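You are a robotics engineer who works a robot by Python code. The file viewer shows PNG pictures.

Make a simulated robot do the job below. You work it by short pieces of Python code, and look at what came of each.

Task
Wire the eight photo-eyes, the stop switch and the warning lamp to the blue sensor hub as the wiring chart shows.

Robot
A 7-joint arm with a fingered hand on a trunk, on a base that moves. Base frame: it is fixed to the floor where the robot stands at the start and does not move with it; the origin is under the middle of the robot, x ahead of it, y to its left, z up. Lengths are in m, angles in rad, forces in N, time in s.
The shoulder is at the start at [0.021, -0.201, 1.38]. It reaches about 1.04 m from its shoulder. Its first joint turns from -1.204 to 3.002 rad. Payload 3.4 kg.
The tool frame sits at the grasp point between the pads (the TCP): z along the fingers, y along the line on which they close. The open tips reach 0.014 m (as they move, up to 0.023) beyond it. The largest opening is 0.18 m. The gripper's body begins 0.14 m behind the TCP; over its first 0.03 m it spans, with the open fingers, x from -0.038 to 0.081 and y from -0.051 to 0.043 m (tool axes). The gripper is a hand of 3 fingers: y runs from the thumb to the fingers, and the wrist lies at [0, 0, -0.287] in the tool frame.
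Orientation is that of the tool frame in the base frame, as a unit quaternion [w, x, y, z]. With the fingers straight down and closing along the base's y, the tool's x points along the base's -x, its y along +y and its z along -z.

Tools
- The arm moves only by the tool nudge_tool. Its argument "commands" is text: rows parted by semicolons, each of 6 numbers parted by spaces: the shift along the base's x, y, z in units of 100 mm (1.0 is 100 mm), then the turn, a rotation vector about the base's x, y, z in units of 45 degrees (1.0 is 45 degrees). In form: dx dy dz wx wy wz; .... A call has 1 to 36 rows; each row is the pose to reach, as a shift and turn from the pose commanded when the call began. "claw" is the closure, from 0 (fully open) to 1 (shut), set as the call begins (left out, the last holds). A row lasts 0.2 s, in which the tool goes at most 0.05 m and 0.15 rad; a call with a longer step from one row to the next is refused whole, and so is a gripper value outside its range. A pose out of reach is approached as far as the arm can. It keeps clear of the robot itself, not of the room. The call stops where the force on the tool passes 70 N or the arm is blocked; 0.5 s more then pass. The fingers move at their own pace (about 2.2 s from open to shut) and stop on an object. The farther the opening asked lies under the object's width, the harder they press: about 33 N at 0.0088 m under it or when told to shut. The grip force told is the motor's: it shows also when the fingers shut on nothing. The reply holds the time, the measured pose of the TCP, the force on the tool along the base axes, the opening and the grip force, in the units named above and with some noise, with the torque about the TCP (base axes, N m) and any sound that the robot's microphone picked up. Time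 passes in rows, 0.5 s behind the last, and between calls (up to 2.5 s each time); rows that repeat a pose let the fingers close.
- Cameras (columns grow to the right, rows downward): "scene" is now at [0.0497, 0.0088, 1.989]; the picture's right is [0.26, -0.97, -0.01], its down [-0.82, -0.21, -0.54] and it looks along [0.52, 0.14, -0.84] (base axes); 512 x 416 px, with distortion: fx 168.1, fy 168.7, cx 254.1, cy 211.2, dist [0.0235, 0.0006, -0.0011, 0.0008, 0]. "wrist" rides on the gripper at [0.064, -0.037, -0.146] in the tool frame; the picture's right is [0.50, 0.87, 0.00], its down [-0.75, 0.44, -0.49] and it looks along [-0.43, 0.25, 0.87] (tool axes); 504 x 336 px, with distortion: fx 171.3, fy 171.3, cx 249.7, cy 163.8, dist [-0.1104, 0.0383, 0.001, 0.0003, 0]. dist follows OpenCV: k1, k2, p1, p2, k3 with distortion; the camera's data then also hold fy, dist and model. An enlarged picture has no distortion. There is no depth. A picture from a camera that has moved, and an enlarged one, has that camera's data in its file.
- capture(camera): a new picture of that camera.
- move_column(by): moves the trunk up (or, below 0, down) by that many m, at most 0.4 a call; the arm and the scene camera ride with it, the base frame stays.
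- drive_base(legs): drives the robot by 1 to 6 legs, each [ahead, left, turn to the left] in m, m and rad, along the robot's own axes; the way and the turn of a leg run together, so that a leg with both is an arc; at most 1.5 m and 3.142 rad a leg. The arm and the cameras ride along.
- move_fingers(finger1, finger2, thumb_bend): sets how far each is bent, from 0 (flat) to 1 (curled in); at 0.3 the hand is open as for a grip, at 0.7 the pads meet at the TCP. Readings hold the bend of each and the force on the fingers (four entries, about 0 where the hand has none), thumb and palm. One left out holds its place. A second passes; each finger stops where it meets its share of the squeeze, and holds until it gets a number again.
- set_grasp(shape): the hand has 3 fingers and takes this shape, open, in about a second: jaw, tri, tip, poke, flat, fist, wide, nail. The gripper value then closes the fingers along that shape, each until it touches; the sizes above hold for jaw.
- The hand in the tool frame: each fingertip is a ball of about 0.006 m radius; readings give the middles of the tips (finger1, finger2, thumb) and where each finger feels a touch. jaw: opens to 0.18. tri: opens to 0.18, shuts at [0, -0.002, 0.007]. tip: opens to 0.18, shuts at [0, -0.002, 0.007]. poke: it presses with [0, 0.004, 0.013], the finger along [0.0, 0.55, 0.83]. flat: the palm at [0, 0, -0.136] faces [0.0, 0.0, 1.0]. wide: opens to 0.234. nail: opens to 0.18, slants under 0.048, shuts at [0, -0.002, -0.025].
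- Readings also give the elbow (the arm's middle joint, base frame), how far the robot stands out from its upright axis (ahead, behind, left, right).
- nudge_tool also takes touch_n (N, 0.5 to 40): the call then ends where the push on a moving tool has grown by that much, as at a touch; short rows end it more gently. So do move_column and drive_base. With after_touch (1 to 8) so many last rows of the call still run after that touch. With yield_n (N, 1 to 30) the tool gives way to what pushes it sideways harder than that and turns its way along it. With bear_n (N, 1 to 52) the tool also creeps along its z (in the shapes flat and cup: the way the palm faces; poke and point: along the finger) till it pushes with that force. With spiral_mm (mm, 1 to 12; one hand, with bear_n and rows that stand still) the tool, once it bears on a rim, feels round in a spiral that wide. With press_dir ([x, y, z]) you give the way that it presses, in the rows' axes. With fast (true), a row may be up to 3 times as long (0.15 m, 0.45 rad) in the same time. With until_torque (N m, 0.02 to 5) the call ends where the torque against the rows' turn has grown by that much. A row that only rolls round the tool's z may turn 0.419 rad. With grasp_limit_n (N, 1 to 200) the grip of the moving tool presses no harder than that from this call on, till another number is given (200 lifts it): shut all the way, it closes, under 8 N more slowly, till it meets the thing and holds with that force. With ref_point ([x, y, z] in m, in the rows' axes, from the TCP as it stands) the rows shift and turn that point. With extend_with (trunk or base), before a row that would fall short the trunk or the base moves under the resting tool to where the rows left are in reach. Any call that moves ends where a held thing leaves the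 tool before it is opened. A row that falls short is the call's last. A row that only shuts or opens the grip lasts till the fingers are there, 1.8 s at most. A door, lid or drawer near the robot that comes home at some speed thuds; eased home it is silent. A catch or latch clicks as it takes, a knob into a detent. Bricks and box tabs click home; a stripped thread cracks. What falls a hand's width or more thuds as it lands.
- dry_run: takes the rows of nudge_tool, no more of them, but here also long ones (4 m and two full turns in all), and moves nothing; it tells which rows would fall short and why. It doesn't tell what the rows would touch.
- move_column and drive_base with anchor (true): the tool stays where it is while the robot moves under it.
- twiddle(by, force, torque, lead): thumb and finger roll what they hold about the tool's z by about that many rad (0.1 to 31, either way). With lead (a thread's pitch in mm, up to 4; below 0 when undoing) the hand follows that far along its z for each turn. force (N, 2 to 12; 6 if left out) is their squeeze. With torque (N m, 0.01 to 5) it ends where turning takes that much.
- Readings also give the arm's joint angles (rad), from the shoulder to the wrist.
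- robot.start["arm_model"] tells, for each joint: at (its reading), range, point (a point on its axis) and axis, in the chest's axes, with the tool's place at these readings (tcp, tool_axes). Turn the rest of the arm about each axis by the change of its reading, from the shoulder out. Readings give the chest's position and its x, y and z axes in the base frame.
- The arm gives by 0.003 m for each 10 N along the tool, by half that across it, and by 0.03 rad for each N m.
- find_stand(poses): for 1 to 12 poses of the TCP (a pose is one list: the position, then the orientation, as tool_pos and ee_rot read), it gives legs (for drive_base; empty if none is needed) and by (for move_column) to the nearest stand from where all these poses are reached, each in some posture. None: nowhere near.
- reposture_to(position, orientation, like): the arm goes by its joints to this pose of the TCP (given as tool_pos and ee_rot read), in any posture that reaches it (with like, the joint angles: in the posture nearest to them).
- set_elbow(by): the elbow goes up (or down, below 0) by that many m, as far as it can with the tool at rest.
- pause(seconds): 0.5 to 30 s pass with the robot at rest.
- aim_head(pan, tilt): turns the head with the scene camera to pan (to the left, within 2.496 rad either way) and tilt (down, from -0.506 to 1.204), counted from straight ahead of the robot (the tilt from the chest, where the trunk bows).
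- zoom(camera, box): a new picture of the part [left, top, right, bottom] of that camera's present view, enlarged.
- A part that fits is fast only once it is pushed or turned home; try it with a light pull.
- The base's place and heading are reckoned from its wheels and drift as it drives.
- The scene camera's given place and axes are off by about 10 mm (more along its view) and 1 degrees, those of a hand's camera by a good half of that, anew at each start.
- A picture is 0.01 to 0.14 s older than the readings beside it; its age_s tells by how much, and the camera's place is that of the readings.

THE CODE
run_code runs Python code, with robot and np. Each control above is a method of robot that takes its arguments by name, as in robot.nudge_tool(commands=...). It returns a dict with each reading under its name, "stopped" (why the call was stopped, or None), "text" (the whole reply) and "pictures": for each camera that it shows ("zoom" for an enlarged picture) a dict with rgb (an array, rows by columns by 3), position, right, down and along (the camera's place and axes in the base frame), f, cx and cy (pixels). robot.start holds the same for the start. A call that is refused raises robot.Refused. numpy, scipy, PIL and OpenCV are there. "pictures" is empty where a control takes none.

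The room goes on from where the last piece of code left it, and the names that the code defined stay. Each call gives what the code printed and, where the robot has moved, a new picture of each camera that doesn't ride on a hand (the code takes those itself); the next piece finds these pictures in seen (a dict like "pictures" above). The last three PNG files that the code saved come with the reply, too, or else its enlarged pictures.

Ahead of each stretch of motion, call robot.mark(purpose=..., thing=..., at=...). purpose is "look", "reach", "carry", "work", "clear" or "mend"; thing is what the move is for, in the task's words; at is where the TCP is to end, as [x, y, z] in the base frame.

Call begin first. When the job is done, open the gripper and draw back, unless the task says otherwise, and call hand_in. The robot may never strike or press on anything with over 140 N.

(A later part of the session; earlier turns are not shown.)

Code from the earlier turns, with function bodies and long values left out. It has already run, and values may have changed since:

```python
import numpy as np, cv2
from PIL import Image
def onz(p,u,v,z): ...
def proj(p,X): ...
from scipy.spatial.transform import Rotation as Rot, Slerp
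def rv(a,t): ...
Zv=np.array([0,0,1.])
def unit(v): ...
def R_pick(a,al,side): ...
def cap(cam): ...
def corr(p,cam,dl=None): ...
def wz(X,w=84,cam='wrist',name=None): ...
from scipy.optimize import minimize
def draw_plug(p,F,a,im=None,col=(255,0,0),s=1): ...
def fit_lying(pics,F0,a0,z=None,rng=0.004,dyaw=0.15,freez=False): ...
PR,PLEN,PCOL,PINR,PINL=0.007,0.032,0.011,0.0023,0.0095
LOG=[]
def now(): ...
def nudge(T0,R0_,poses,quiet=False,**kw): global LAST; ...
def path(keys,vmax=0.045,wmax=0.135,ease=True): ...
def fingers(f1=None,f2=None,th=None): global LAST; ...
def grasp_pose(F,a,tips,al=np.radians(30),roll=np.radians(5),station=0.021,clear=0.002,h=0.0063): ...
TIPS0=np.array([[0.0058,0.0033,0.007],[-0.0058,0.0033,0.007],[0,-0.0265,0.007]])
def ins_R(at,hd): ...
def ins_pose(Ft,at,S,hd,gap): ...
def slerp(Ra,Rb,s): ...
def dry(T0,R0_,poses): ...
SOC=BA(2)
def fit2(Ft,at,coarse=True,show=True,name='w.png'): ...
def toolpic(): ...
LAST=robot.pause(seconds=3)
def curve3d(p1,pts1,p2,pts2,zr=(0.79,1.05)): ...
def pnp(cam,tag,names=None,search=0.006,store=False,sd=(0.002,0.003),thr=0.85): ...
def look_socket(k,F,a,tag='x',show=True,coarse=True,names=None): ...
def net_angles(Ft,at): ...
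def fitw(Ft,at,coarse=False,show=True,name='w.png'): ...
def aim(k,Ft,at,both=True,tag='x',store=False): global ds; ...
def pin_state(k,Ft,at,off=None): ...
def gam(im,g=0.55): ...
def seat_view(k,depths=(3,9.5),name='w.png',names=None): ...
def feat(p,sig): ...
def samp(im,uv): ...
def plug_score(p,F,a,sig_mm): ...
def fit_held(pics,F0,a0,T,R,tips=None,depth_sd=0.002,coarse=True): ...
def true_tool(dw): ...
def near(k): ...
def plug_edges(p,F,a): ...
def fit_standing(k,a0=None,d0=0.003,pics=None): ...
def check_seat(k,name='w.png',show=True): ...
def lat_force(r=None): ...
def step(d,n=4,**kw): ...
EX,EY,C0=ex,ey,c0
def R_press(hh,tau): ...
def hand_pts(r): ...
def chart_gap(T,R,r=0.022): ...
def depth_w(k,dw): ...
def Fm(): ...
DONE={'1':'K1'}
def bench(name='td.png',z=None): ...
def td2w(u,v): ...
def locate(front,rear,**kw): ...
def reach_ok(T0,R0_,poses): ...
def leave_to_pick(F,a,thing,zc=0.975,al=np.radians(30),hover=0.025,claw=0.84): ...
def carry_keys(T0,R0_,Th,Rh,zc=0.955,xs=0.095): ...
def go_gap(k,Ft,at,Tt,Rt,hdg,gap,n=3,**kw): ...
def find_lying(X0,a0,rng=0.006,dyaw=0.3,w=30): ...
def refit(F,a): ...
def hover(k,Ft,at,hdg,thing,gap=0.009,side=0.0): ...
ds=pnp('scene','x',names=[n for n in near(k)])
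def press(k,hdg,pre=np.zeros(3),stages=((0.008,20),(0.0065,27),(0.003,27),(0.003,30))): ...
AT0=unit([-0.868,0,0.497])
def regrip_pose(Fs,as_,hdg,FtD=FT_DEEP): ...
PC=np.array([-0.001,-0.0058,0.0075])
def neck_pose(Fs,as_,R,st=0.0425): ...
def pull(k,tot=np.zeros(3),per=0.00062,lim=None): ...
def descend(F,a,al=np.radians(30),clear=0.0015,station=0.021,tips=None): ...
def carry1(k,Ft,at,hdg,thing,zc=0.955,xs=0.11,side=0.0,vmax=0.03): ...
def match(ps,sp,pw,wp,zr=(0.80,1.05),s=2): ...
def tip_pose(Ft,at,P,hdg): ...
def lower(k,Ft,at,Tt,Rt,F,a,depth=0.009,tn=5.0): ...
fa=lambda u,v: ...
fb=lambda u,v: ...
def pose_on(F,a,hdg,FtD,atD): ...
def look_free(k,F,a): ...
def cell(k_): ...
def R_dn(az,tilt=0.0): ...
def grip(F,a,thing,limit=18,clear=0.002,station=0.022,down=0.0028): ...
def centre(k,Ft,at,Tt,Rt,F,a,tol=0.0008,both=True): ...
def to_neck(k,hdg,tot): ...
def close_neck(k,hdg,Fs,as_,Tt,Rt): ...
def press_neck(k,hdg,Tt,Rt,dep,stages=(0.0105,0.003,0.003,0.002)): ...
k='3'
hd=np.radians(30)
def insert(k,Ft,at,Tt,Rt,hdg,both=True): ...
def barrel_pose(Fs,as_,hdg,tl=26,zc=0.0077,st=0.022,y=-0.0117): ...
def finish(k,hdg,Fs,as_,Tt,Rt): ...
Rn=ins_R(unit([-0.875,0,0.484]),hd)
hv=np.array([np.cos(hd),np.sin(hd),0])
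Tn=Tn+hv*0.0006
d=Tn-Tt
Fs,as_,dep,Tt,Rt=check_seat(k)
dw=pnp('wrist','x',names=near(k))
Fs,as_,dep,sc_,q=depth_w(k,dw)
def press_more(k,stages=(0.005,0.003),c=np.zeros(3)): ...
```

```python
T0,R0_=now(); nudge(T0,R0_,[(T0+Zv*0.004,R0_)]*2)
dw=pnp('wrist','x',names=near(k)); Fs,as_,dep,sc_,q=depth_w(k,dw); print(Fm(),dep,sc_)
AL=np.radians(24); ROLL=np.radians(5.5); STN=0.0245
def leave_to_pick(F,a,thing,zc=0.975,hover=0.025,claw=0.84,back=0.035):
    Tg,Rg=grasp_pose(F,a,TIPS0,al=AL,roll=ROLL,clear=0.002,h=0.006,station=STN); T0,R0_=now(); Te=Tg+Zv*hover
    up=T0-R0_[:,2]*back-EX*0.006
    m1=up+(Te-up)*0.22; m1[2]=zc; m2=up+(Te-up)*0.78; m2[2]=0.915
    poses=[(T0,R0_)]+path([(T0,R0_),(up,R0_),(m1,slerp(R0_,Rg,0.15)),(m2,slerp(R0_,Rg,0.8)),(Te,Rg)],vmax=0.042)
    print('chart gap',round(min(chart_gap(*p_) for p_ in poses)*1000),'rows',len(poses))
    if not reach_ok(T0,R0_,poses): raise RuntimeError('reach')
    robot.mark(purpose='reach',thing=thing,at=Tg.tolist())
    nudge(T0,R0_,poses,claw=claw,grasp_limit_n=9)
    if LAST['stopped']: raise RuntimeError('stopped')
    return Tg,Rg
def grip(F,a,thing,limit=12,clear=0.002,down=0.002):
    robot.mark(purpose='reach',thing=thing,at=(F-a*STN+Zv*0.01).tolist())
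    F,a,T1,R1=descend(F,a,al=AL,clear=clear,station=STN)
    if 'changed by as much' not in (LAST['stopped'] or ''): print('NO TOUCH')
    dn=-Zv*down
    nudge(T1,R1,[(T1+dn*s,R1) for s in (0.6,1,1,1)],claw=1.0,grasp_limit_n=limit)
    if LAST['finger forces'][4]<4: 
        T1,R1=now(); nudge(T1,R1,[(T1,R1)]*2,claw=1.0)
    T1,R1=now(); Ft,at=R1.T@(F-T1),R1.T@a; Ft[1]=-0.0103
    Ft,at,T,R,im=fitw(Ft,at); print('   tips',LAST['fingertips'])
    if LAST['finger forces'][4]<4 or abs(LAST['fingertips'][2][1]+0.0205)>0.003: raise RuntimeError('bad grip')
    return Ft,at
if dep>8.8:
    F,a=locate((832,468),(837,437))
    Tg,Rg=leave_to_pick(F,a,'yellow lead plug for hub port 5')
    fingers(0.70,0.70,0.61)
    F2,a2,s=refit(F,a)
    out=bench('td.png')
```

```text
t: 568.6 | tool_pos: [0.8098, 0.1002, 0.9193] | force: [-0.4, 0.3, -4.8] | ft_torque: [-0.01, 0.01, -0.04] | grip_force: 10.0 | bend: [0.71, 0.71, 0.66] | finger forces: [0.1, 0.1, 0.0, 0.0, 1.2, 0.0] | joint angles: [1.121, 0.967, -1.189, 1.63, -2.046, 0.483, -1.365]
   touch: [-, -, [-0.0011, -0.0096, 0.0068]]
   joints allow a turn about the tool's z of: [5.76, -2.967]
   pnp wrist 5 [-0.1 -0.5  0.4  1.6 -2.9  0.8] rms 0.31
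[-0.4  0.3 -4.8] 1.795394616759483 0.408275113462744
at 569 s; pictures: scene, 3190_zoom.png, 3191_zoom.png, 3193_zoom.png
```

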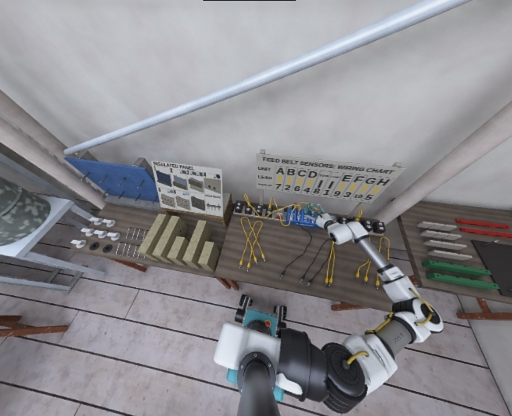

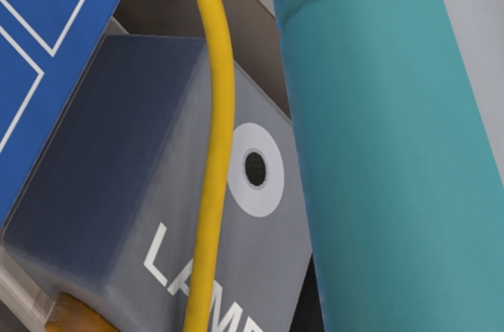

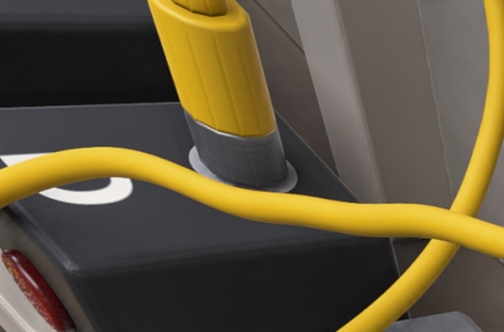

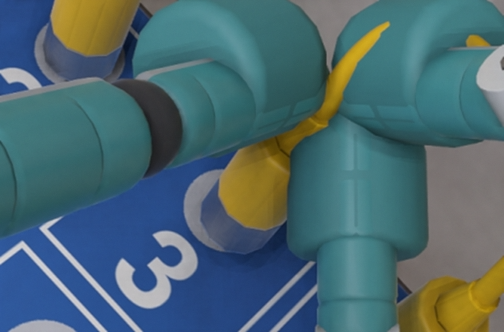

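```python
def depth_w(k,dw,lo=0):
    q=corr(wz(SOC[k]+Zv*0.02,84),'wrist',dw); S=SOC[k]
    def pose(x): a=unit([x[0]*0.05,x[1]*0.05,-1]); return S+a*(x[2]*1e-3-PINL),a
    def sc(x,sg): F,a=pose(x); return -plug_score(q,F,a,sg)
    c=[np.array([i,j,d],float) for i in (-2,-1,0,1,2) for j in (-2,-1,0,1,2) for d in (3,4.5,6,7.5,9,10.5) if d>=lo]; c.sort(key=lambda x:sc(x,0.5)); best=[]
    for x in c[:3]:
        r=minimize(sc,x,args=(0.25,),method='Nelder-Mead',options=dict(initial_simplex=np.vstack([x,x+np.eye(3)*0.5]),xatol=0.04,fatol=3e-4)); best.append((r.fun,r.x))
    f,x=min(best,key=lambda t:t[0]); return (*pose(x),x[2],-f,q)
Fs,as_,dep,sc_,q=depth_w(k,dw,lo=7); print(dep,sc_,as_)
Image.fromarray(cv2.resize(draw_plug(q,Fs,as_,gam(q['rgb'])),None,fx=2,fy=2)).save('w.png')
```

```text
8.685579566739115 0.3938884329244431 [-0.0348  0.1489 -0.9882]
at 569 s; pictures: w.png
```

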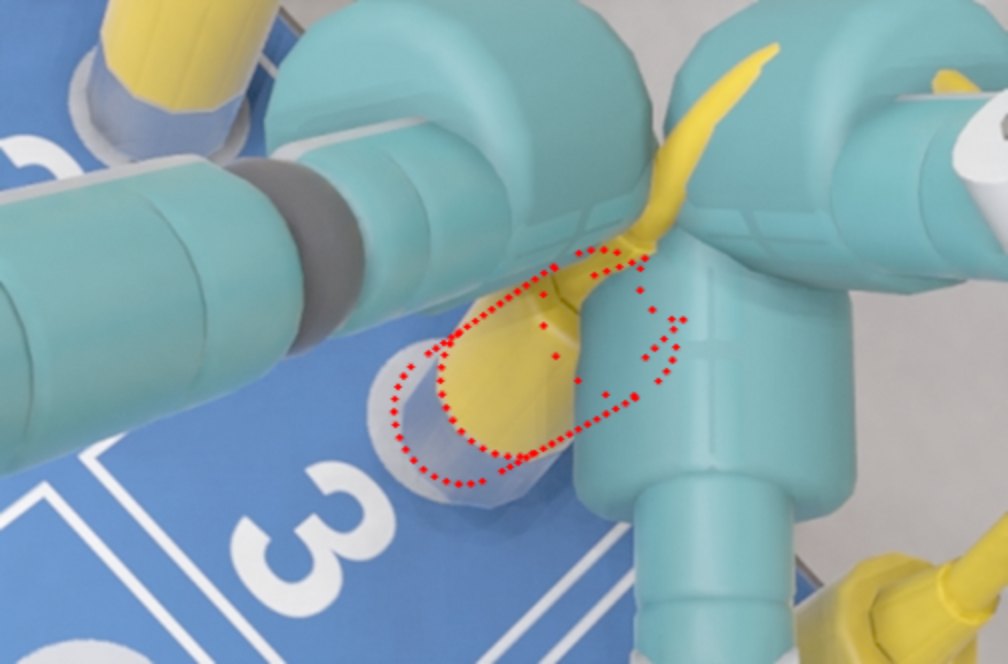

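```python
T0,R0_=now(); nudge(T0,R0_,[(T0-Zv*0.004,R0_)]*2)
dw=pnp('wrist','x',names=near(k)); Fs,as_,dep,sc_,q=depth_w(k,dw,lo=7); print(dep,sc_,as_)
Image.fromarray(np.hstack([draw_plug(q,Fs,as_,gam(q['rgb'])),gam(q['rgb'])])).save('w.png')
```

```text
t: 569.8 | tool_pos: [0.809, 0.1009, 0.9195] | force: [0.5, -0.4, 5.5] | ft_torque: [0.03, -0.03, -0.04] | grip_force: 10.1 | bend: [0.71, 0.71, 0.66] | finger forces: [0.0, 0.1, 0.0, 0.1, 2.6, 0.0] | joint angles: [1.119, 0.965, -1.189, 1.625, -2.039, 0.475, -1.374]
   touch: [-, -, [-0.001, -0.0087, 0.0052]]
   joints allow a turn about the tool's z of: [5.76, -2.967]
   pnp wrist 6 [-0.3  0.3  0.3  2.4 -4.6 -0.3] rms 0.21
8.055658437508244 0.39267897527775036 [ 0.0052  0.1465 -0.9892]
at 570 s; pictures: scene, w.png
```

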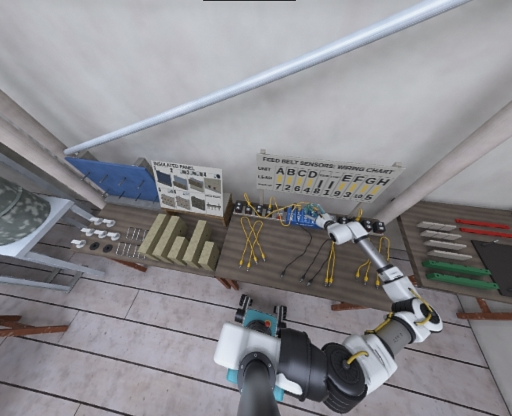

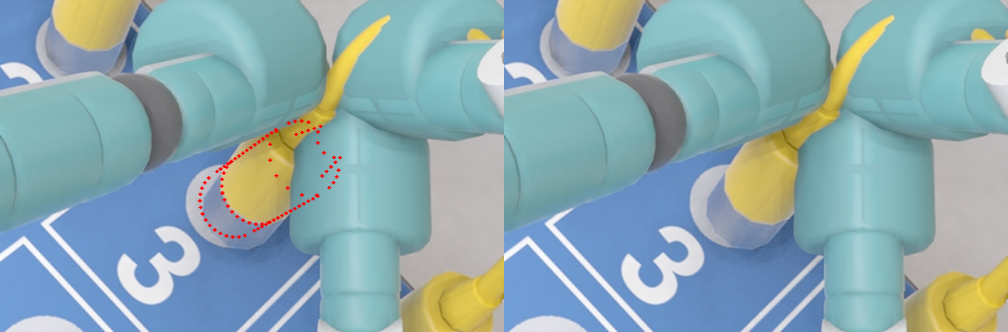

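```python
Tt,Rt=true_tool(dw); N=Tt+Rt@PC; print('neck',N,N-SOC[k])
q=corr(wz(SOC[k]+Zv*0.02,60),'wrist',dw); q2=corr(wz(SOC[k]+[0,0,0.02],16,'scene'),'scene',ds); res=[]
for st in (0.036,0.039,0.043,0.047):
  for a0 in ([0,0,-1],[-0.1,-0.1,-1],[0,-0.12,-1]):
    a0=unit(a0); r=fit_held([q],N+a0*st,a0,Tt,Rt,coarse=False,depth_sd=0.002); res.append(r); print(st,(r[0]+r[1]*PINL-SOC[k]).round(4)*1000,r[1],round(r[2],2))
F,a,s=max(res,key=lambda r:r[2])
Image.fromarray(np.vstack([np.hstack([draw_plug(q,F,a,gam(q['rgb'],0.7))[:330],draw_plug(q2,F,a,gam(q2['rgb'],0.7))[43:373]]),np.hstack([gam(q['rgb'],0.7)[:330],gam(q2['rgb'],0.7)[43:373]])])).save('w.png')
print(LOG[-2][:400])
```

```text
neck [0.8124 0.1085 0.9153] [-0.0006 -0.0006  0.051 ]
0.036 [ 0.  -2.8  4.5] [ 0.0756 -0.0574 -0.9955] 0.35
0.036 [-0.1 -2.8  4.4] [ 0.0647 -0.0622 -0.996 ] 0.35
0.036 [-1.8 -2.4  5.9] [-0.0177 -0.0195 -0.9997] 0.34
0.039 [-0.4 -3.   3.2] [-0.0093 -0.0987 -0.9951] 0.35
0.039 [-7.1 -4.4  2.9] [-0.0649 -0.0474 -0.9968] 0.5
0.039 [ 4.2 -0.8  2.2] [ 0.318   0.0567 -0.9464] 0.43
0.043 [-5.3 -4.1 -0.9] [-0.0731 -0.0565 -0.9957] 0.48
0.043 [-6.1 -4.3  0.6] [-0.0768 -0.0556 -0.9955] 0.49
0.043 [ 5.2 -0.8  1.9] [ 0.405   0.1003 -0.9088] 0.62
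0.047 [-3.7 -3.7 -4.8] [-0.0919 -0.0594 -0.994 ] 0.47
0.047 [-4.2 -4.1 -3.4] [-0.0822 -0.0609 -0.9948] 0.48
0.047 [-3.6 -4.  -4.1] [-0.064  -0.0689 -0.9956] 0.47
t: 568.6
tool_pos: [0.8098, 0.1002, 0.9193]
ee_rot: [-0.129, 0.833, 0.223, 0.49]
force: [-0.4, 0.3, -4.8]
ft_torque: [-0.01, 0.01, -0.04]
finger_gap: 0.0015
grip_force: 10.0
shape: jaw
bend: [0.71, 0.71, 0.66]
finger forces: [0.1, 0.1, 0.0, 0.0, 1.2, 0.0]
fingertips: [[0.0038, -0.0009, 0.0099], [-0.0029, 0.0008, 0.0069], [0.0002, -0.013, 0.0071]]
touch: [-, -, [-0.0011, -0.0096, 0.0068]]
joint ang
at 570 s; pictures: w.png
```

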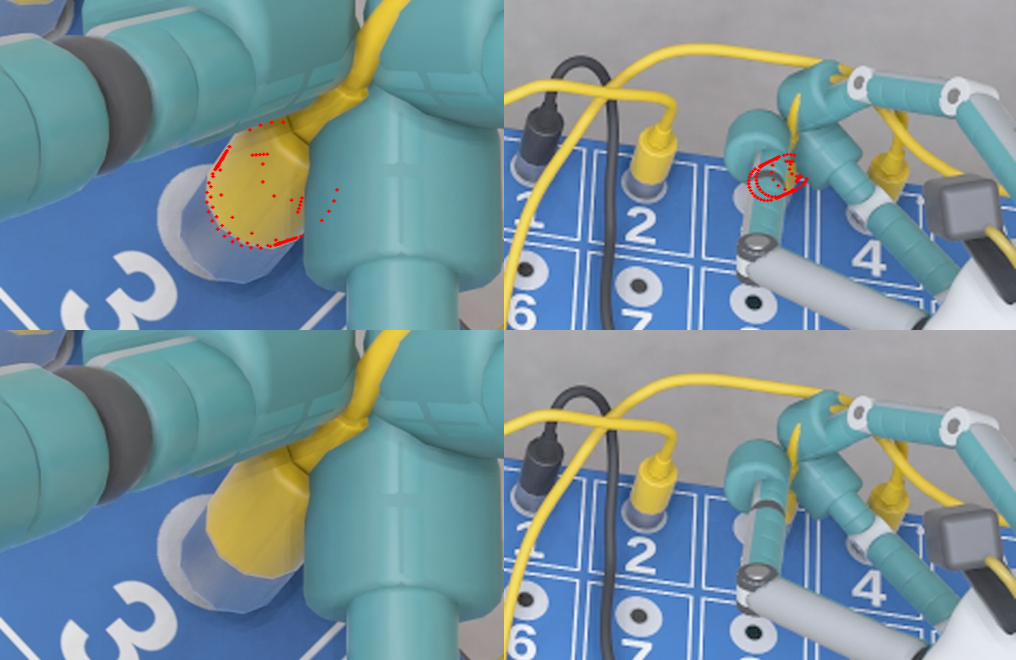

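```python
DONE.pop('3',None)
T0,R0_=now(); robot.mark(purpose='mend',thing='plug pulled out of hub port 3',at=(T0+[0.005,0.004,0.004]).tolist())
nudge(T0,R0_,[(T0+Zv*0.003,R0_),(T0+Zv*0.006,R0_)])
def fit_neck(k,a0,sts=(0.040,0.043)):
    dw=pnp('wrist','x',names=near(k)); Tt,Rt=true_tool(dw); N=Tt+Rt@PC
    q=corr(wz(N-Zv*0.028,66),'wrist',dw); q2=corr(wz(N-Zv*0.025,16,'scene'),'scene',ds); res=[]
    for st in sts:
        for da in ([0,0,0],[0.06,0,0],[-0.06,0,0],[0,0.06,0],[0,-0.06,0]):
            a1=unit(a0+np.array(da)); r=fit_held([q],N+a1*st,a1,Tt,Rt,coarse=False,depth_sd=0.001)
            d=N-r[0]; off=np.linalg.norm(d-(d@r[1])*r[1]); res.append((r[2]-max(0,off-0.002)*40,off,*r))
    _,off,F,a,s=max(res,key=lambda r:r[0]); print('   tip-hole',((F+a*PINL-SOC[k])*1000).round(1),'axis',a,'score',round(s,2),'neck off',round(off*1000,1),'station',round(-(N-F)@a*1000,1))
    Image.fromarray(np.hstack([draw_plug(q,F,a,gam(q['rgb'],0.7))[:330],draw_plug(q2,F,a,gam(q2['rgb'],0.7))[43:373]])).save('w.png')
    return F,a,Tt,Rt
F,a,Tt,Rt=fit_neck(k,unit([-0.07,-0.055,-1]))
```

```text
t: 571.3 | tool_pos: [0.8086, 0.0996, 0.9222] | force: [0.5, -0.3, 0.4] | ft_torque: [0.01, -0.03, -0.06] | grip_force: 9.9 | bend: [0.71, 0.71, 0.66] | finger forces: [0.1, 0.1, 0.0, 0.1, 2.0, 0.1] | joint angles: [1.122, 0.965, -1.189, 1.627, -2.035, 0.485, -1.374]
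   touch: [-, -, [-0.0015, -0.0089, 0.0069]]
   joints allow a turn about the tool's z of: [5.76, -2.967]
   pnp wrist 6 [-0.5  0.4  0.4  1.1 -3.1  1.1] rms 0.24
   tip-hole [-6.1 -5.3  0.1] axis [-0.0823 -0.0937 -0.9922] score 0.49 neck off 1.6 station 42.5
at 571 s; pictures: scene, w.png
```

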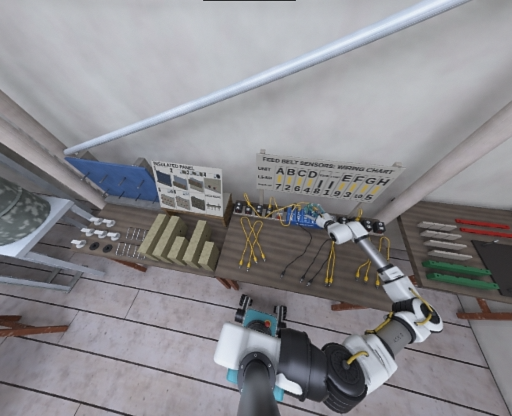

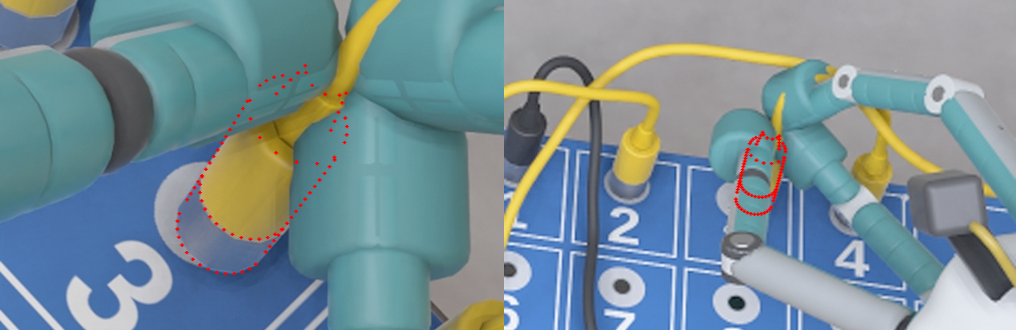

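```python
tipT=Rt.T@(F+a*PINL-Tt); ax=np.cross(a,-Zv); R1=Rot.from_rotvec(ax*0.5).as_matrix()@Rt
P0=F+a*PINL; P1=SOC[k]+Zv*0.0022
nudge(Tt,Rt,[(P0+Zv*0.002-Rt@tipT,Rt),((P0+P1)/2+Zv*0.001-slerp(Rt,R1,0.5)@tipT,slerp(Rt,R1,0.5)),(P1-R1@tipT,R1)])
F,a,Tt,Rt=fit_neck(k,R1@Rt.T@a)
```

```text
t: 572.4 | tool_pos: [0.8128, 0.1008, 0.924] | force: [-0.2, -0.1, 0.3] | ft_torque: [-0.02, -0.01, -0.03] | grip_force: 10.2 | bend: [0.71, 0.71, 0.66] | finger forces: [0.1, 0.0, 0.0, 0.0, 2.0, 0.0] | joint angles: [1.089, 0.967, -1.178, 1.614, -2.033, 0.4, -1.377]
   touch: [-, -, [-0.001, -0.0089, 0.0069]]
   joints allow a turn about the tool's z of: [5.76, -2.967]
   pnp wrist 6 [-0.2  0.4  0.6  0.6 -3.6 -1. ] rms 0.31
   tip-hole [ 0.  -0.1  2.2] axis [-0.041  -0.0054 -0.9991] score 0.53 neck off 1.9 station 42.1
at 572 s; pictures: scene, w.png
```

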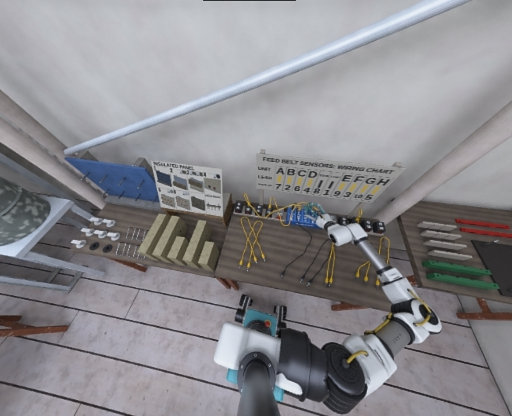

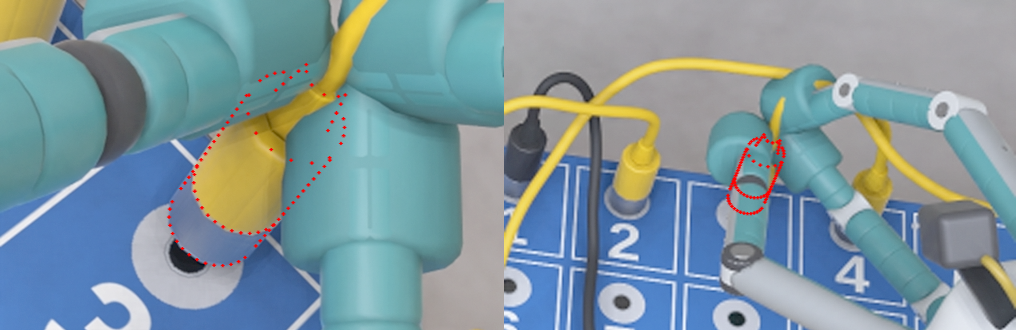

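```python
lower(k,None,None,Tt,Rt,F,a,depth=0.0085,tn=4.5)
dw=pnp('wrist','x',names=near(k)); Tt,Rt=true_tool(dw); Fs,as_,dep,sc_,q=depth_w(k,dw); print(dep,sc_,as_,(Tt+Rt@PC-SOC[k])*1000)
Image.fromarray(draw_plug(q,Fs,as_,gam(q['rgb']))).save('w.png')
```

```text
stopped: stopped in row 5: the force on the tool changed by as much as was asked; the commanded pose now lies on the row's line, as far along as the tool got | t: 574.1 | tool_pos: [0.8141, 0.1031, 0.918] | force: [-0.4, -0.4, 0.2] | ft_torque: [0.0, 0.03, 0.0] | grip_force: 9.2 | bend: [0.71, 0.71, 0.66] | finger forces: [0.1, 0.0, 0.1, 0.0, 2.3, 0.1] | joint angles: [1.082, 0.962, -1.178, 1.606, -2.037, 0.393, -1.381]
   touch: [-, -, [-0.0015, -0.0088, 0.0064]]
   joints allow a turn about the tool's z of: [5.76, -2.793]
   stopped in row 5: the force on the tool changed by as much as was asked; the commanded pose now lies on the row's line, as far along as the tool got
   pnp wrist 5 [-1.1  1.1  0.2  0.1 -3.4 -0.5] rms 0.23
3.9778027234681073 0.5116717915577615 [-0.0434 -0.0269 -0.9987] [ 4.1093  1.8563 48.4626]
at 574 s; pictures: scene, w.png
```

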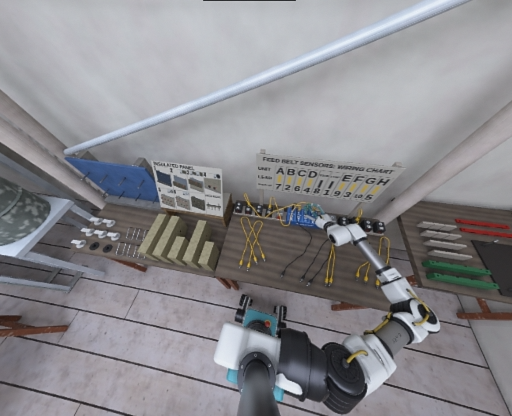

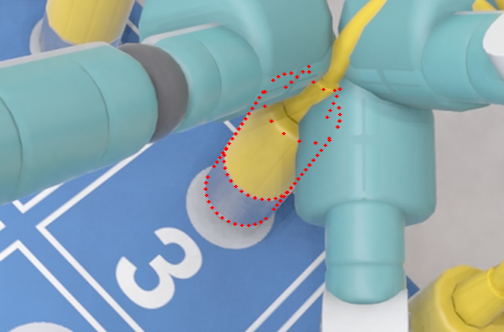

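```python
T0,R0_=now(); c=np.array([-0.0028,-0.0014,0]); d=-Zv*0.013
robot.mark(purpose='work',thing='press plug home in socket 3',at=(T0-Zv*0.007).tolist())
nudge(T0,R0_,[(T0+c*min(1,2.5*s)+d*s,R0_) for s in np.arange(1,7)/6])
snap='snap' in str(LAST.get('heard')) or press_more(k,stages=(0.003,0.003))
dw=pnp('wrist','x',names=near(k)); Fs,as_,dep,sc_,q=depth_w(k,dw,lo=6); print(snap,dep,sc_,as_)
Image.fromarray(draw_plug(q,Fs,as_,gam(q['rgb']))).save('w.png')
```

```text
t: 575.6 | tool_pos: [0.8117, 0.1021, 0.9137] | force: [0.0, -0.2, 11.9] | ft_torque: [0.08, -0.03, 0.01] | grip_force: 10.1 | bend: [0.71, 0.71, 0.66] | finger forces: [0.0, 0.1, 0.1, 0.0, 3.5, 0.0] | joint angles: [1.065, 0.963, -1.175, 1.604, -2.046, 0.367, -1.381]
   touch: [-, -, [-0.0008, -0.0087, 0.0065]]
   joints allow a turn about the tool's z of: [5.76, -2.793]
t: 576.3 | tool_pos: [0.8106, 0.1016, 0.9087] | force: [1.5, 0.1, 10.0] | ft_torque: [0.06, -0.04, -0.04] | grip_force: 10.2 | bend: [0.71, 0.71, 0.66] | finger forces: [0.1, 0.0, 0.0, 0.0, 3.8, 0.0] | joint angles: [1.059, 0.962, -1.176, 1.6, -2.047, 0.361, -1.382]
   touch: [-, -, [-0.0017, -0.0087, 0.0055]]
   joints allow a turn about the tool's z of: [5.76, -2.793]
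   heard: snap
   pnp wrist 5 [-0.3  0.1  0.5  0.4 -3.8  1.3] rms 0.32
True 10.129473121319608 0.49367327816468504 [ 0.0172 -0.0078 -0.9998]
at 576 s; pictures: scene, w.png
```

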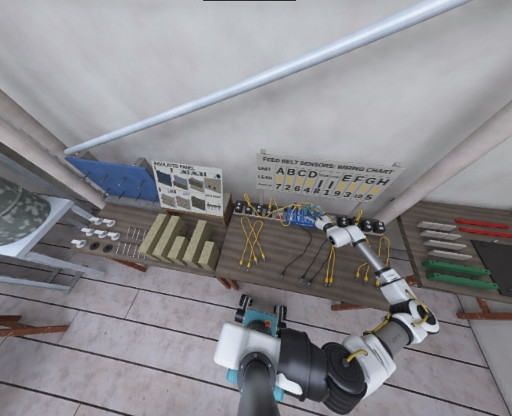

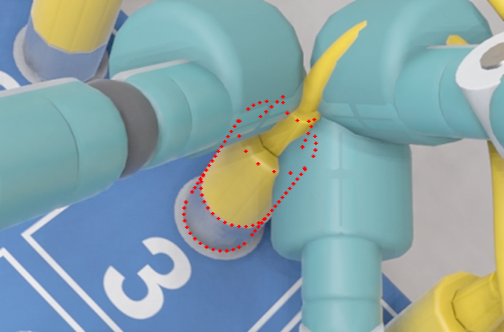

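```python
def pull(k,target=2.7,per=0.00072,lat=np.zeros(3),lim=None,nmax=4):
    T0,R0_=now(); f=Fm(); dz=(f[2]+2.0)*per
    robot.mark(purpose='work',thing='light pull on plug in socket '+k,at=(T0+Zv*0.004).tolist())
    kw={} if lim is None else dict(claw=1.0,grasp_limit_n=lim)
    nudge(T0,R0_,[(T0+(Zv*dz+lat)*s,R0_) for s in (0.55,1,1,1)],quiet=True,**kw); print('   pull',Fm(),LAST['tool_pos'],LAST['finger forces'][4],LAST.get('heard'))
    for i in range(nmax):
        f=Fm()
        if f[2]<-target+0.3 or LAST['finger forces'][4]<0.8: break
        T0,R0_=now(); dz=np.clip((f[2]+target)*0.0006,0.0008,0.002)
        nudge(T0,R0_,[(T0+Zv*dz,R0_)]*3,quiet=True); print('   pull',Fm(),LAST['tool_pos'],LAST['finger forces'][4],LAST.get('heard'))
    dw=pnp('wrist','x',names=near(k)); Fs,as_,dep,sc_,q=depth_w(k,dw,lo=6); print('   depth',round(dep,1),round(sc_,2),as_)
    Image.fromarray(draw_plug(q,Fs,as_,gam(q['rgb']))).save('w.png'); return Fm()[2],dep
pull(k)
```

```text
pull [0.22 0.14 2.29] [0.8103, 0.1006, 0.9106] 3.3 None
   pull [ 0.24  0.5  -0.32] [0.8116, 0.1019, 0.912] 2.6 None
   pull [ 0.85  0.42 -2.32] [0.8116, 0.101, 0.9132] 2.2 None
   pull [-0.42  0.1  -4.93] [0.8112, 0.1008, 0.912] 1.5 None
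   pnp wrist 5 [-0.4 -1.1  2.3  1.  -2.6 -0.5] rms 0.24
   depth 9.8 0.5 [ 0.0136 -0.0104 -0.9999]
at 579 s; pictures: scene, w.png
```

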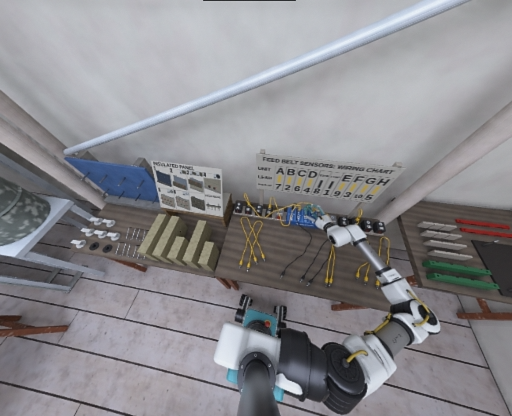

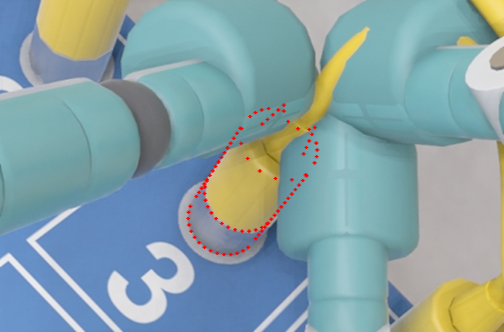

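```python
DONE['3']='R2'
def leave_to_pick(F,a,thing,zc=0.975,hover=0.025,claw=0.84,back=0.035,relax=0.002):
    Tg,Rg=grasp_pose(F,a,TIPS0,al=AL,roll=ROLL,clear=0.002,h=0.006,station=STN); T0,R0_=now(); Te=Tg+Zv*hover
    T1=T0-Zv*relax; up=T0-R0_[:,2]*back-EX*0.006
    m1=up+(Te-up)*0.22; m1[2]=zc; m2=up+(Te-up)*0.78; m2[2]=0.915
    poses=[(T1,R0_)]*2+path([(T1,R0_),(up,R0_),(m1,slerp(R0_,Rg,0.15)),(m2,slerp(R0_,Rg,0.8)),(Te,Rg)],vmax=0.042)
    print('chart gap',round(min(chart_gap(*p_) for p_ in poses)*1000),'rows',len(poses))
    if not reach_ok(T0,R0_,poses): raise RuntimeError('reach')
    robot.mark(purpose='reach',thing=thing,at=Tg.tolist())
    nudge(T0,R0_,poses,claw=claw,grasp_limit_n=9)
    if LAST['stopped']: raise RuntimeError('stopped')
    return Tg,Rg
F,a=td2w(832,468),unit(td2w(832,468)-td2w(837,437))
Tg,Rg=leave_to_pick(F,a,'yellow lead plug for hub port 5',relax=0.003)
fingers(0.70,0.70,0.61)
F2,a2,s=refit(F,a)
out=bench('td.png')
```

```text
chart gap 47 rows 18
t: 583.5 | tool_pos: [0.5067, -0.2249, 0.8415] | force: [0.3, 0.1, -0.5] | ft_torque: [-0.03, 0.0, -0.01] | grip_force: 0.1 | bend: [0.64, 0.63, 0.63] | finger forces: [0.1, 0.0, 0.0, 0.1, 0.0, 0.0] | joint angles: [1.297, 1.157, -1.335, 1.292, -1.649, 1.885, -1.265]
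   joints allow a turn about the tool's z of: [4.189, -1.571]
   heard: pop
t: 584.6 | tool_pos: [0.5067, -0.2246, 0.8415] | force: [0.6, 0.2, -0.4] | mean force: [0.07, -0.22, 0.22] | ft_torque: [0.0, 0.02, 0.02] | grip_force: 0.0 | bend: [0.7, 0.7, 0.61] | finger forces: [0.0, 0.0, 0.0, 0.0, 0.0, 0.1] | joint angles: [1.297, 1.157, -1.335, 1.295, -1.651, 1.883, -1.264]
   tips [[0.0066, 0.0042, 0.0068], [-0.0056, 0.0034, 0.0063], [0.0001, -0.0268, 0.0071]] gap 0.0157
hover fit [ 0.483  -0.212   0.8078] [-0.9768  0.2142  0.    ] 0.71 shift [ 1. -0.  0.]
at 585 s; pictures: scene, w.png, td.png
```

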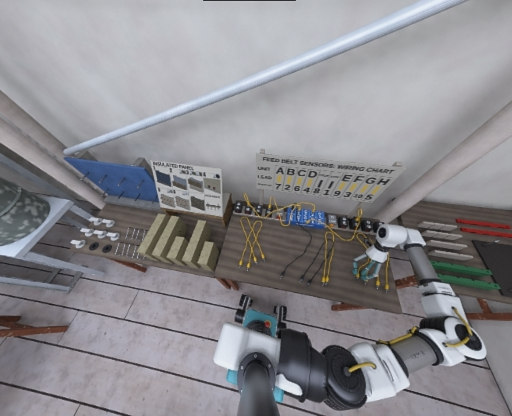

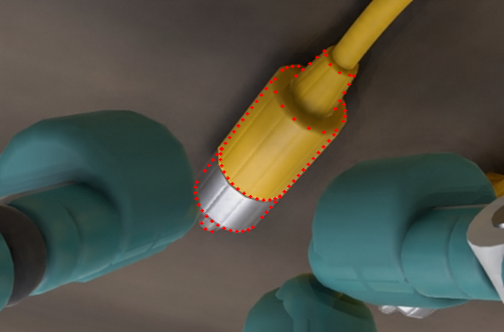

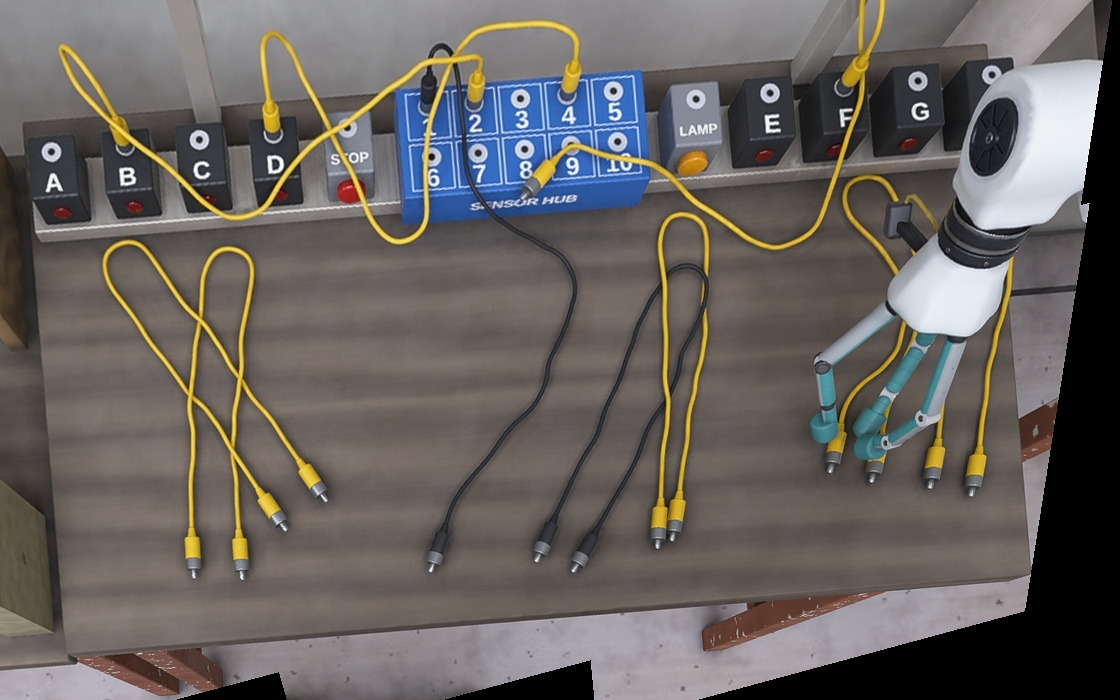

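```python
DONE.pop('3',None)
ps=corr(wz([0.745,0.07,0.87],30,'scene'),'scene',ds); Image.fromarray(cv2.resize(gam(ps['rgb'],0.8),None,fx=2,fy=2,interpolation=cv2.INTER_CUBIC)).save('s.png')
v=corr(cap('scene'),'scene',ds); u_,v_=proj(v,td2w(529,190))[0]; F0=onz(v,u_,v_,0.8713); u_,v_=proj(v,td2w(552,163))[0]; F1=onz(v,u_,v_,0.8713); print(F0,F1)
Fp,ap,s=fit_lying([ps],F0,unit(F0-F1),rng=0.004,dyaw=0.15); print(Fp,ap,s,'hub coords',(Fp-C0)@EX,(Fp-C0)@EY,C0)
Fq,aq,s=fit_held([ps],Fp,ap,Fp,np.eye(3),coarse=False); print(Fq,aq,s)
Image.fromarray(np.hstack([draw_plug(ps,Fp,ap),draw_plug(ps,Fq,aq)])).save('w.png')
```

```text
[0.7225 0.1018 0.8713] [0.7478 0.0803 0.8713]
[0.7208 0.1034 0.8713] [-0.7475  0.6643  0.    ] 0.6642965686512172 hub coords -0.09240208203496715 0.00185455105715323 [0.813  0.1091 0.    ]
[0.7205 0.1036 0.8716] [-0.7577  0.652   0.0277] 0.6620114978025669
at 585 s; pictures: s.png, w.png
```

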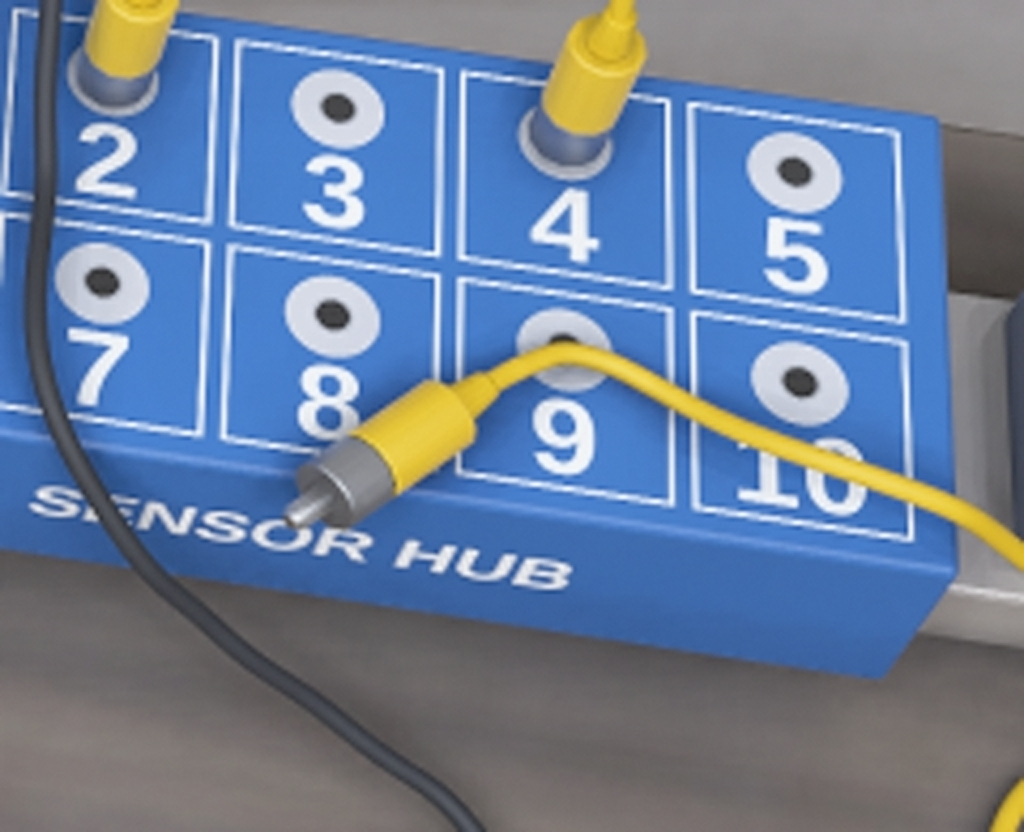

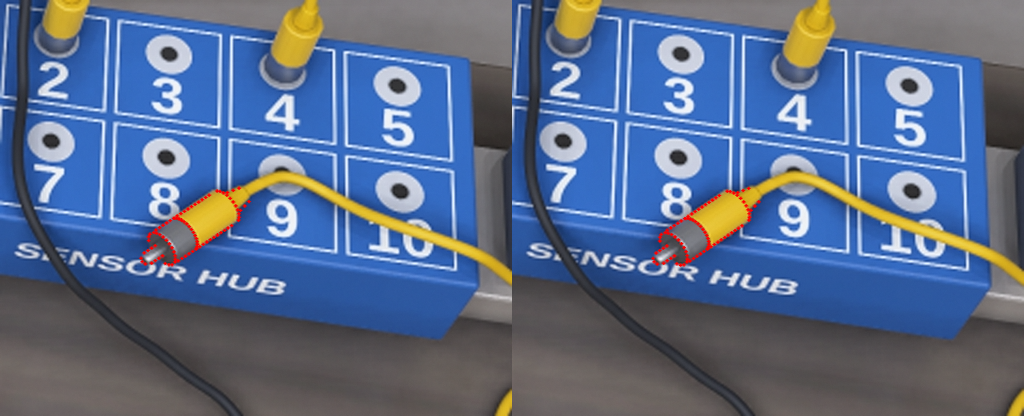

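```python
for u,v in [(100,450),(480,506),(900,564)]:
    X=onz(ps,u/2,v/2,0.8635); print(X,(X-C0)@EX)
def edge_pose(F,a,al,roll,st,out=0.0):
    R=R_pick(a,al,-1); R=rv(unit([a[0],a[1],0]),roll*np.sign(np.cross(a,R[:,1])[2]))@R
    lat=unit(R[:,1]*[1,1,0]-(R[:,1]@a)*a)
    return F-a*st+lat*out-R@np.array([0,-0.0103,0.0079]),R
T0,R0_=now()
for al,ro,st in [(21,-17,0.019),(21,-20,0.019),(24,-22,0.019),(24,-25,0.021)]:
    T_,R_=edge_pose(Fp,ap,np.radians(al),np.radians(ro),st,0.002)
    tips=[T_+R_@t for t in TIPS0]
    print(al,ro,'gap',round(chart_gap(T_,R_,0.012)*1000),[(round(float((t-C0)@EX)*1000,1),round(float(t[2]-0.8643)*1000,1)) for t in tips],'cam',(T_+R_@[0.064,-0.037,-0.146]).round(3),reach_ok(T0,R0_,[(T_+Zv*0.04,R_),(T_,R_)]))
```

```text
[0.7249 0.1441 0.8635] -0.08495414758546706
[0.7307 0.0733 0.8635] -0.0849523524481353
[ 0.7379 -0.0038  0.8635] -0.08411438142114318
21 -17 gap 15 [(-85.9, 1.8), (-94.3, 5.8), (-69.5, 12.5)] cam [0.813 0.006 0.995] True
21 -20 gap 20 [(-85.7, 1.2), (-94.2, 5.1), (-69.7, 13.3)] cam [0.809 0.001 0.994] True
24 -22 gap 17 [(-85.5, 0.5), (-94.1, 4.9), (-69.8, 13.8)] cam [ 0.812 -0.005  0.988] True
24 -25 gap 21 [(-83.9, -0.1), (-92.6, 4.1), (-68.7, 14.6)] cam [ 0.81  -0.011  0.986] True
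at 585 s; pictures: scene
```

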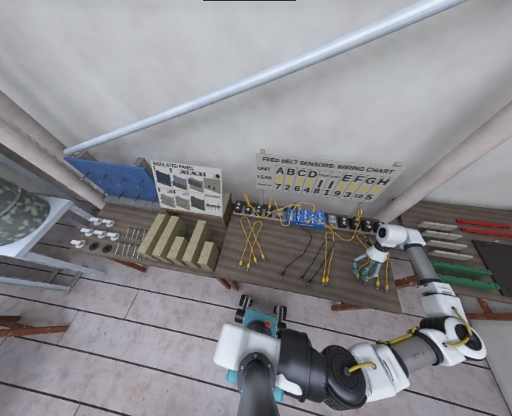

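```python
Ft,at=grip(F2,a2,'yellow lead plug for photo-eye H')
k='H'
for hh in (-10,0,10,20):
    T0,R0_=now(); Th,Rh=ins_pose(Ft,at,SOC[k],np.radians(hh),0.010); keys=carry_keys(T0,R0_,Th,Rh,0.955,0.11)
    poses=path([(T0,R0_)]+keys+[(Th,Rh)],vmax=0.03,wmax=0.11); print(hh,reach_ok(T0,R0_,poses+[(Th+Zv*0.01,ins_R(AT0,np.radians(hh)))]))
```

```text
wrist fit [ 0.483  -0.212   0.8078] [-0.9768  0.2141  0.    ] 0.7 shift [-0.  0.  0.]
stopped: stopped in row 8: the force on the tool changed by as much as was asked; the commanded pose now lies on the row's line, as far along as the tool got | t: 586.8 | tool_pos: [0.5068, -0.2295, 0.8196] | force: [1.1, 0.1, 1.6] | ft_torque: [-0.01, -0.02, -0.04] | grip_force: 0.8 | bend: [0.7, 0.7, 0.62] | finger forces: [0.0, 0.1, 0.1, 0.0, 1.9, 0.0] | joint angles: [1.26, 1.14, -1.34, 1.244, -1.649, 1.847, -1.234]
   touch: [-, -, [0.0038, -0.0285, 0.015]]
   joints allow a turn about the tool's z of: [4.189, -1.745]
   stopped in row 8: the force on the tool changed by as much as was asked; the commanded pose now lies on the row's line, as far along as the tool got
   off [ 0.6 -0.   1.8]
t: 588.0 | tool_pos: [0.507, -0.2278, 0.8175] | force: [-0.4, 0.5, 1.6] | mean force: [-0.4, 0.78, 2.25] | ft_torque: [0.05, -0.02, -0.01] | grip_force: 11.9 | bend: [0.7, 0.71, 0.63] | finger forces: [0.0, 0.0, 0.0, 0.0, 11.8, 0.1] | joint angles: [1.258, 1.136, -1.34, 1.237, -1.651, 1.843, -1.237]
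   touch: [-, -, [-0.0001, -0.0168, 0.007]]
   joints allow a turn about the tool's z of: [4.189, -1.745]
   in hand F [-0.022  -0.0097  0.0178] a [-0.918  -0.0219  0.3959] tilt 23.3 stations [28.2 20.5 24.3] radii [10.9 11.1 11.9]
   score 0.49
   contact angles toward tips (f1,f2,thumb) [-7. 10.  8.]
   tips [[0.0046, 0.002, 0.0069], [-0.0035, 0.0017, 0.0068], [0.0, -0.0197, 0.0054]]
-10 True
DRY: would fall short: row 17, 18, 19, 20, 21, 22, 23 (row 17: joint 3 at its end (1 is at the shoulder); short by 0.011 m and 0.035 rad; another posture of the arm reaches the last pose; with extend_with the robot looks for a place from which the rows are in reach)
fingertips at the last pose, as now bent (base frame): [[0.836, -0.346, 0.92], [0.832, -0.346, 0.914], [0.833, -0.324, 0.918]]
0 False
DRY: would fall short: row 17, 18, 19, 20, 21, 22, 23 (row 17: joint 3, 7 at its end (1 is at the shoulder); short by 0.024 m and 0.052 rad; another posture of the arm reaches the last pose; with extend_with the robot looks for a place from which the rows are in reach)
fingertips at the last pose, as now bent (base frame): [[0.838, -0.346, 0.92], [0.834, -0.346, 0.914], [0.831, -0.325, 0.918]]
10 False
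DRY: would fall short: row 17, 18, 19, 20, 21, 22, 23, 24 (row 17: joint 7 at its end (1 is at the shoulder); short by 0.024 m and 0.087 rad; another posture of the arm reaches the last pose; with extend_with the robot looks for a place from which the rows are in reach)
fingertips at the last pose, as now bent (base frame): [[0.839, -0.345, 0.92], [0.836, -0.347, 0.914], [0.829, -0.326, 0.918]]
20 False
at 588 s; pictures: scene, w.png
```

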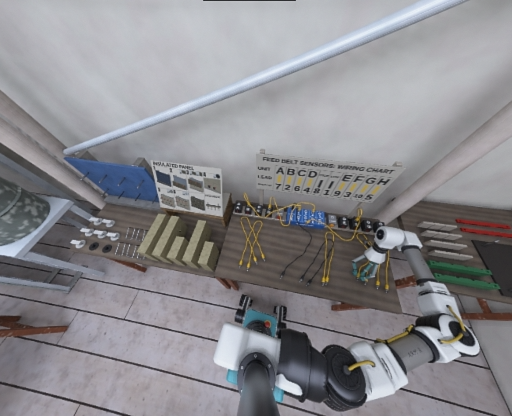

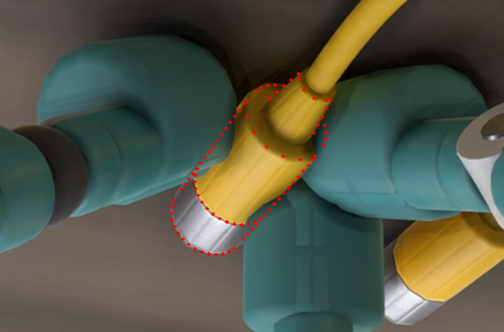

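```python
hd=np.radians(-10)
Ft,at=carry1(k,Ft,at,hd,'yellow lead plug for photo-eye H',side=0.025)
```

```text
t: 592.3 | tool_pos: [0.7134, -0.3279, 0.9543] | force: [-0.1, 0.2, -0.8] | ft_torque: [0.02, 0.03, 0.01] | grip_force: 8.9 | bend: [0.7, 0.71, 0.63] | finger forces: [0.1, 0.1, 0.1, 0.0, 7.4, 0.0] | joint angles: [1.171, 1.599, -1.314, 1.766, -2.583, 0.386, -0.503]
   touch: [-, -, [0.0001, -0.0172, 0.0078]]
   joints allow a turn about the tool's z of: [3.491, -2.443]
   in hand F [-0.0214 -0.01    0.0183] a [-0.924  -0.0118  0.3823] tilt 22.5 stations [27.7 20.  24. ] radii [11.4 11.9 11.5]
   score 0.5
   contact angles toward tips (f1,f2,thumb) [-1. 14. 14.]
   turned in hand by 1.0
at 592 s; pictures: scene, w.png
```

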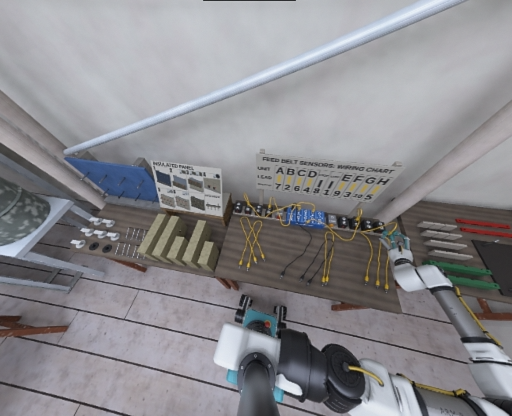

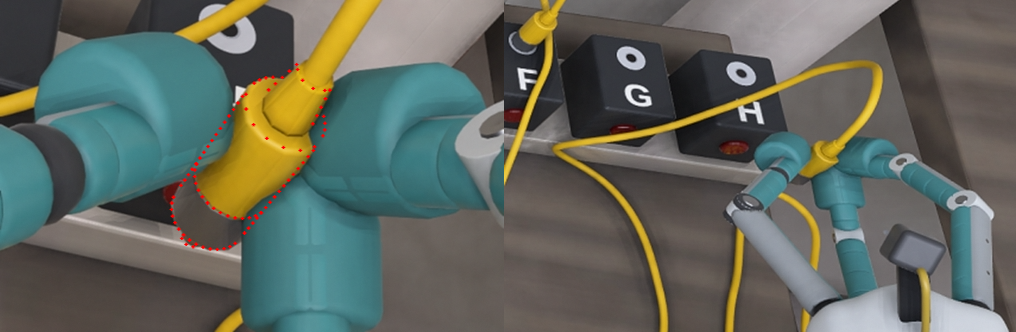

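```python
Ft,at,Tt,Rt,F,a=hover(k,Ft,at,hd,'yellow lead plug for photo-eye H',gap=0.006,side=0.022); net_angles(Ft,at)
ps=wz(SOC[k]+Zv*0.03+EY*0.03,44,'scene'); Image.fromarray(cv2.resize(gam(ps['rgb'],0.8),None,fx=2,fy=2,interpolation=cv2.INTER_CUBIC)).save('s.png')
```

```text
t: 594.4 | tool_pos: [0.8234, -0.3438, 0.9071] | force: [-0.8, 0.2, -0.1] | ft_torque: [0.01, 0.04, 0.02] | grip_force: 8.4 | bend: [0.7, 0.71, 0.63] | finger forces: [0.0, 0.0, 0.0, 0.0, 7.3, 0.1] | joint angles: [1.293, 1.302, -1.457, 1.344, -2.515, 0.264, -0.618]
   touch: [-, -, [-0.0002, -0.0165, 0.0079]]
   joints allow a turn about the tool's z of: [5.76, -2.793]
   pnp wrist 1 [-1.5  0.4 -0.2 -0.2 -0.5  0. ] rms 0.03
   wrist only: tip-hole [ 1.6 -0.3  6.8] axis [ 0.009 -0.003 -1.   ] score 0.46
   both: tip-hole [ 1.7 -0.5  6.5] axis [ 0.003 -0.003 -1.   ] score [0.44, 0.39]
   in hand F [-0.0218 -0.0096  0.0195] a [-0.9223 -0.01    0.3864] tilt 22.7 stations [28.5 20.8 24.8] radii [11.  11.7 12.1]
   contact angles toward tips (f1,f2,thumb) [ 3. 19. 17.]
at 595 s; pictures: scene, w.png, s.png
```

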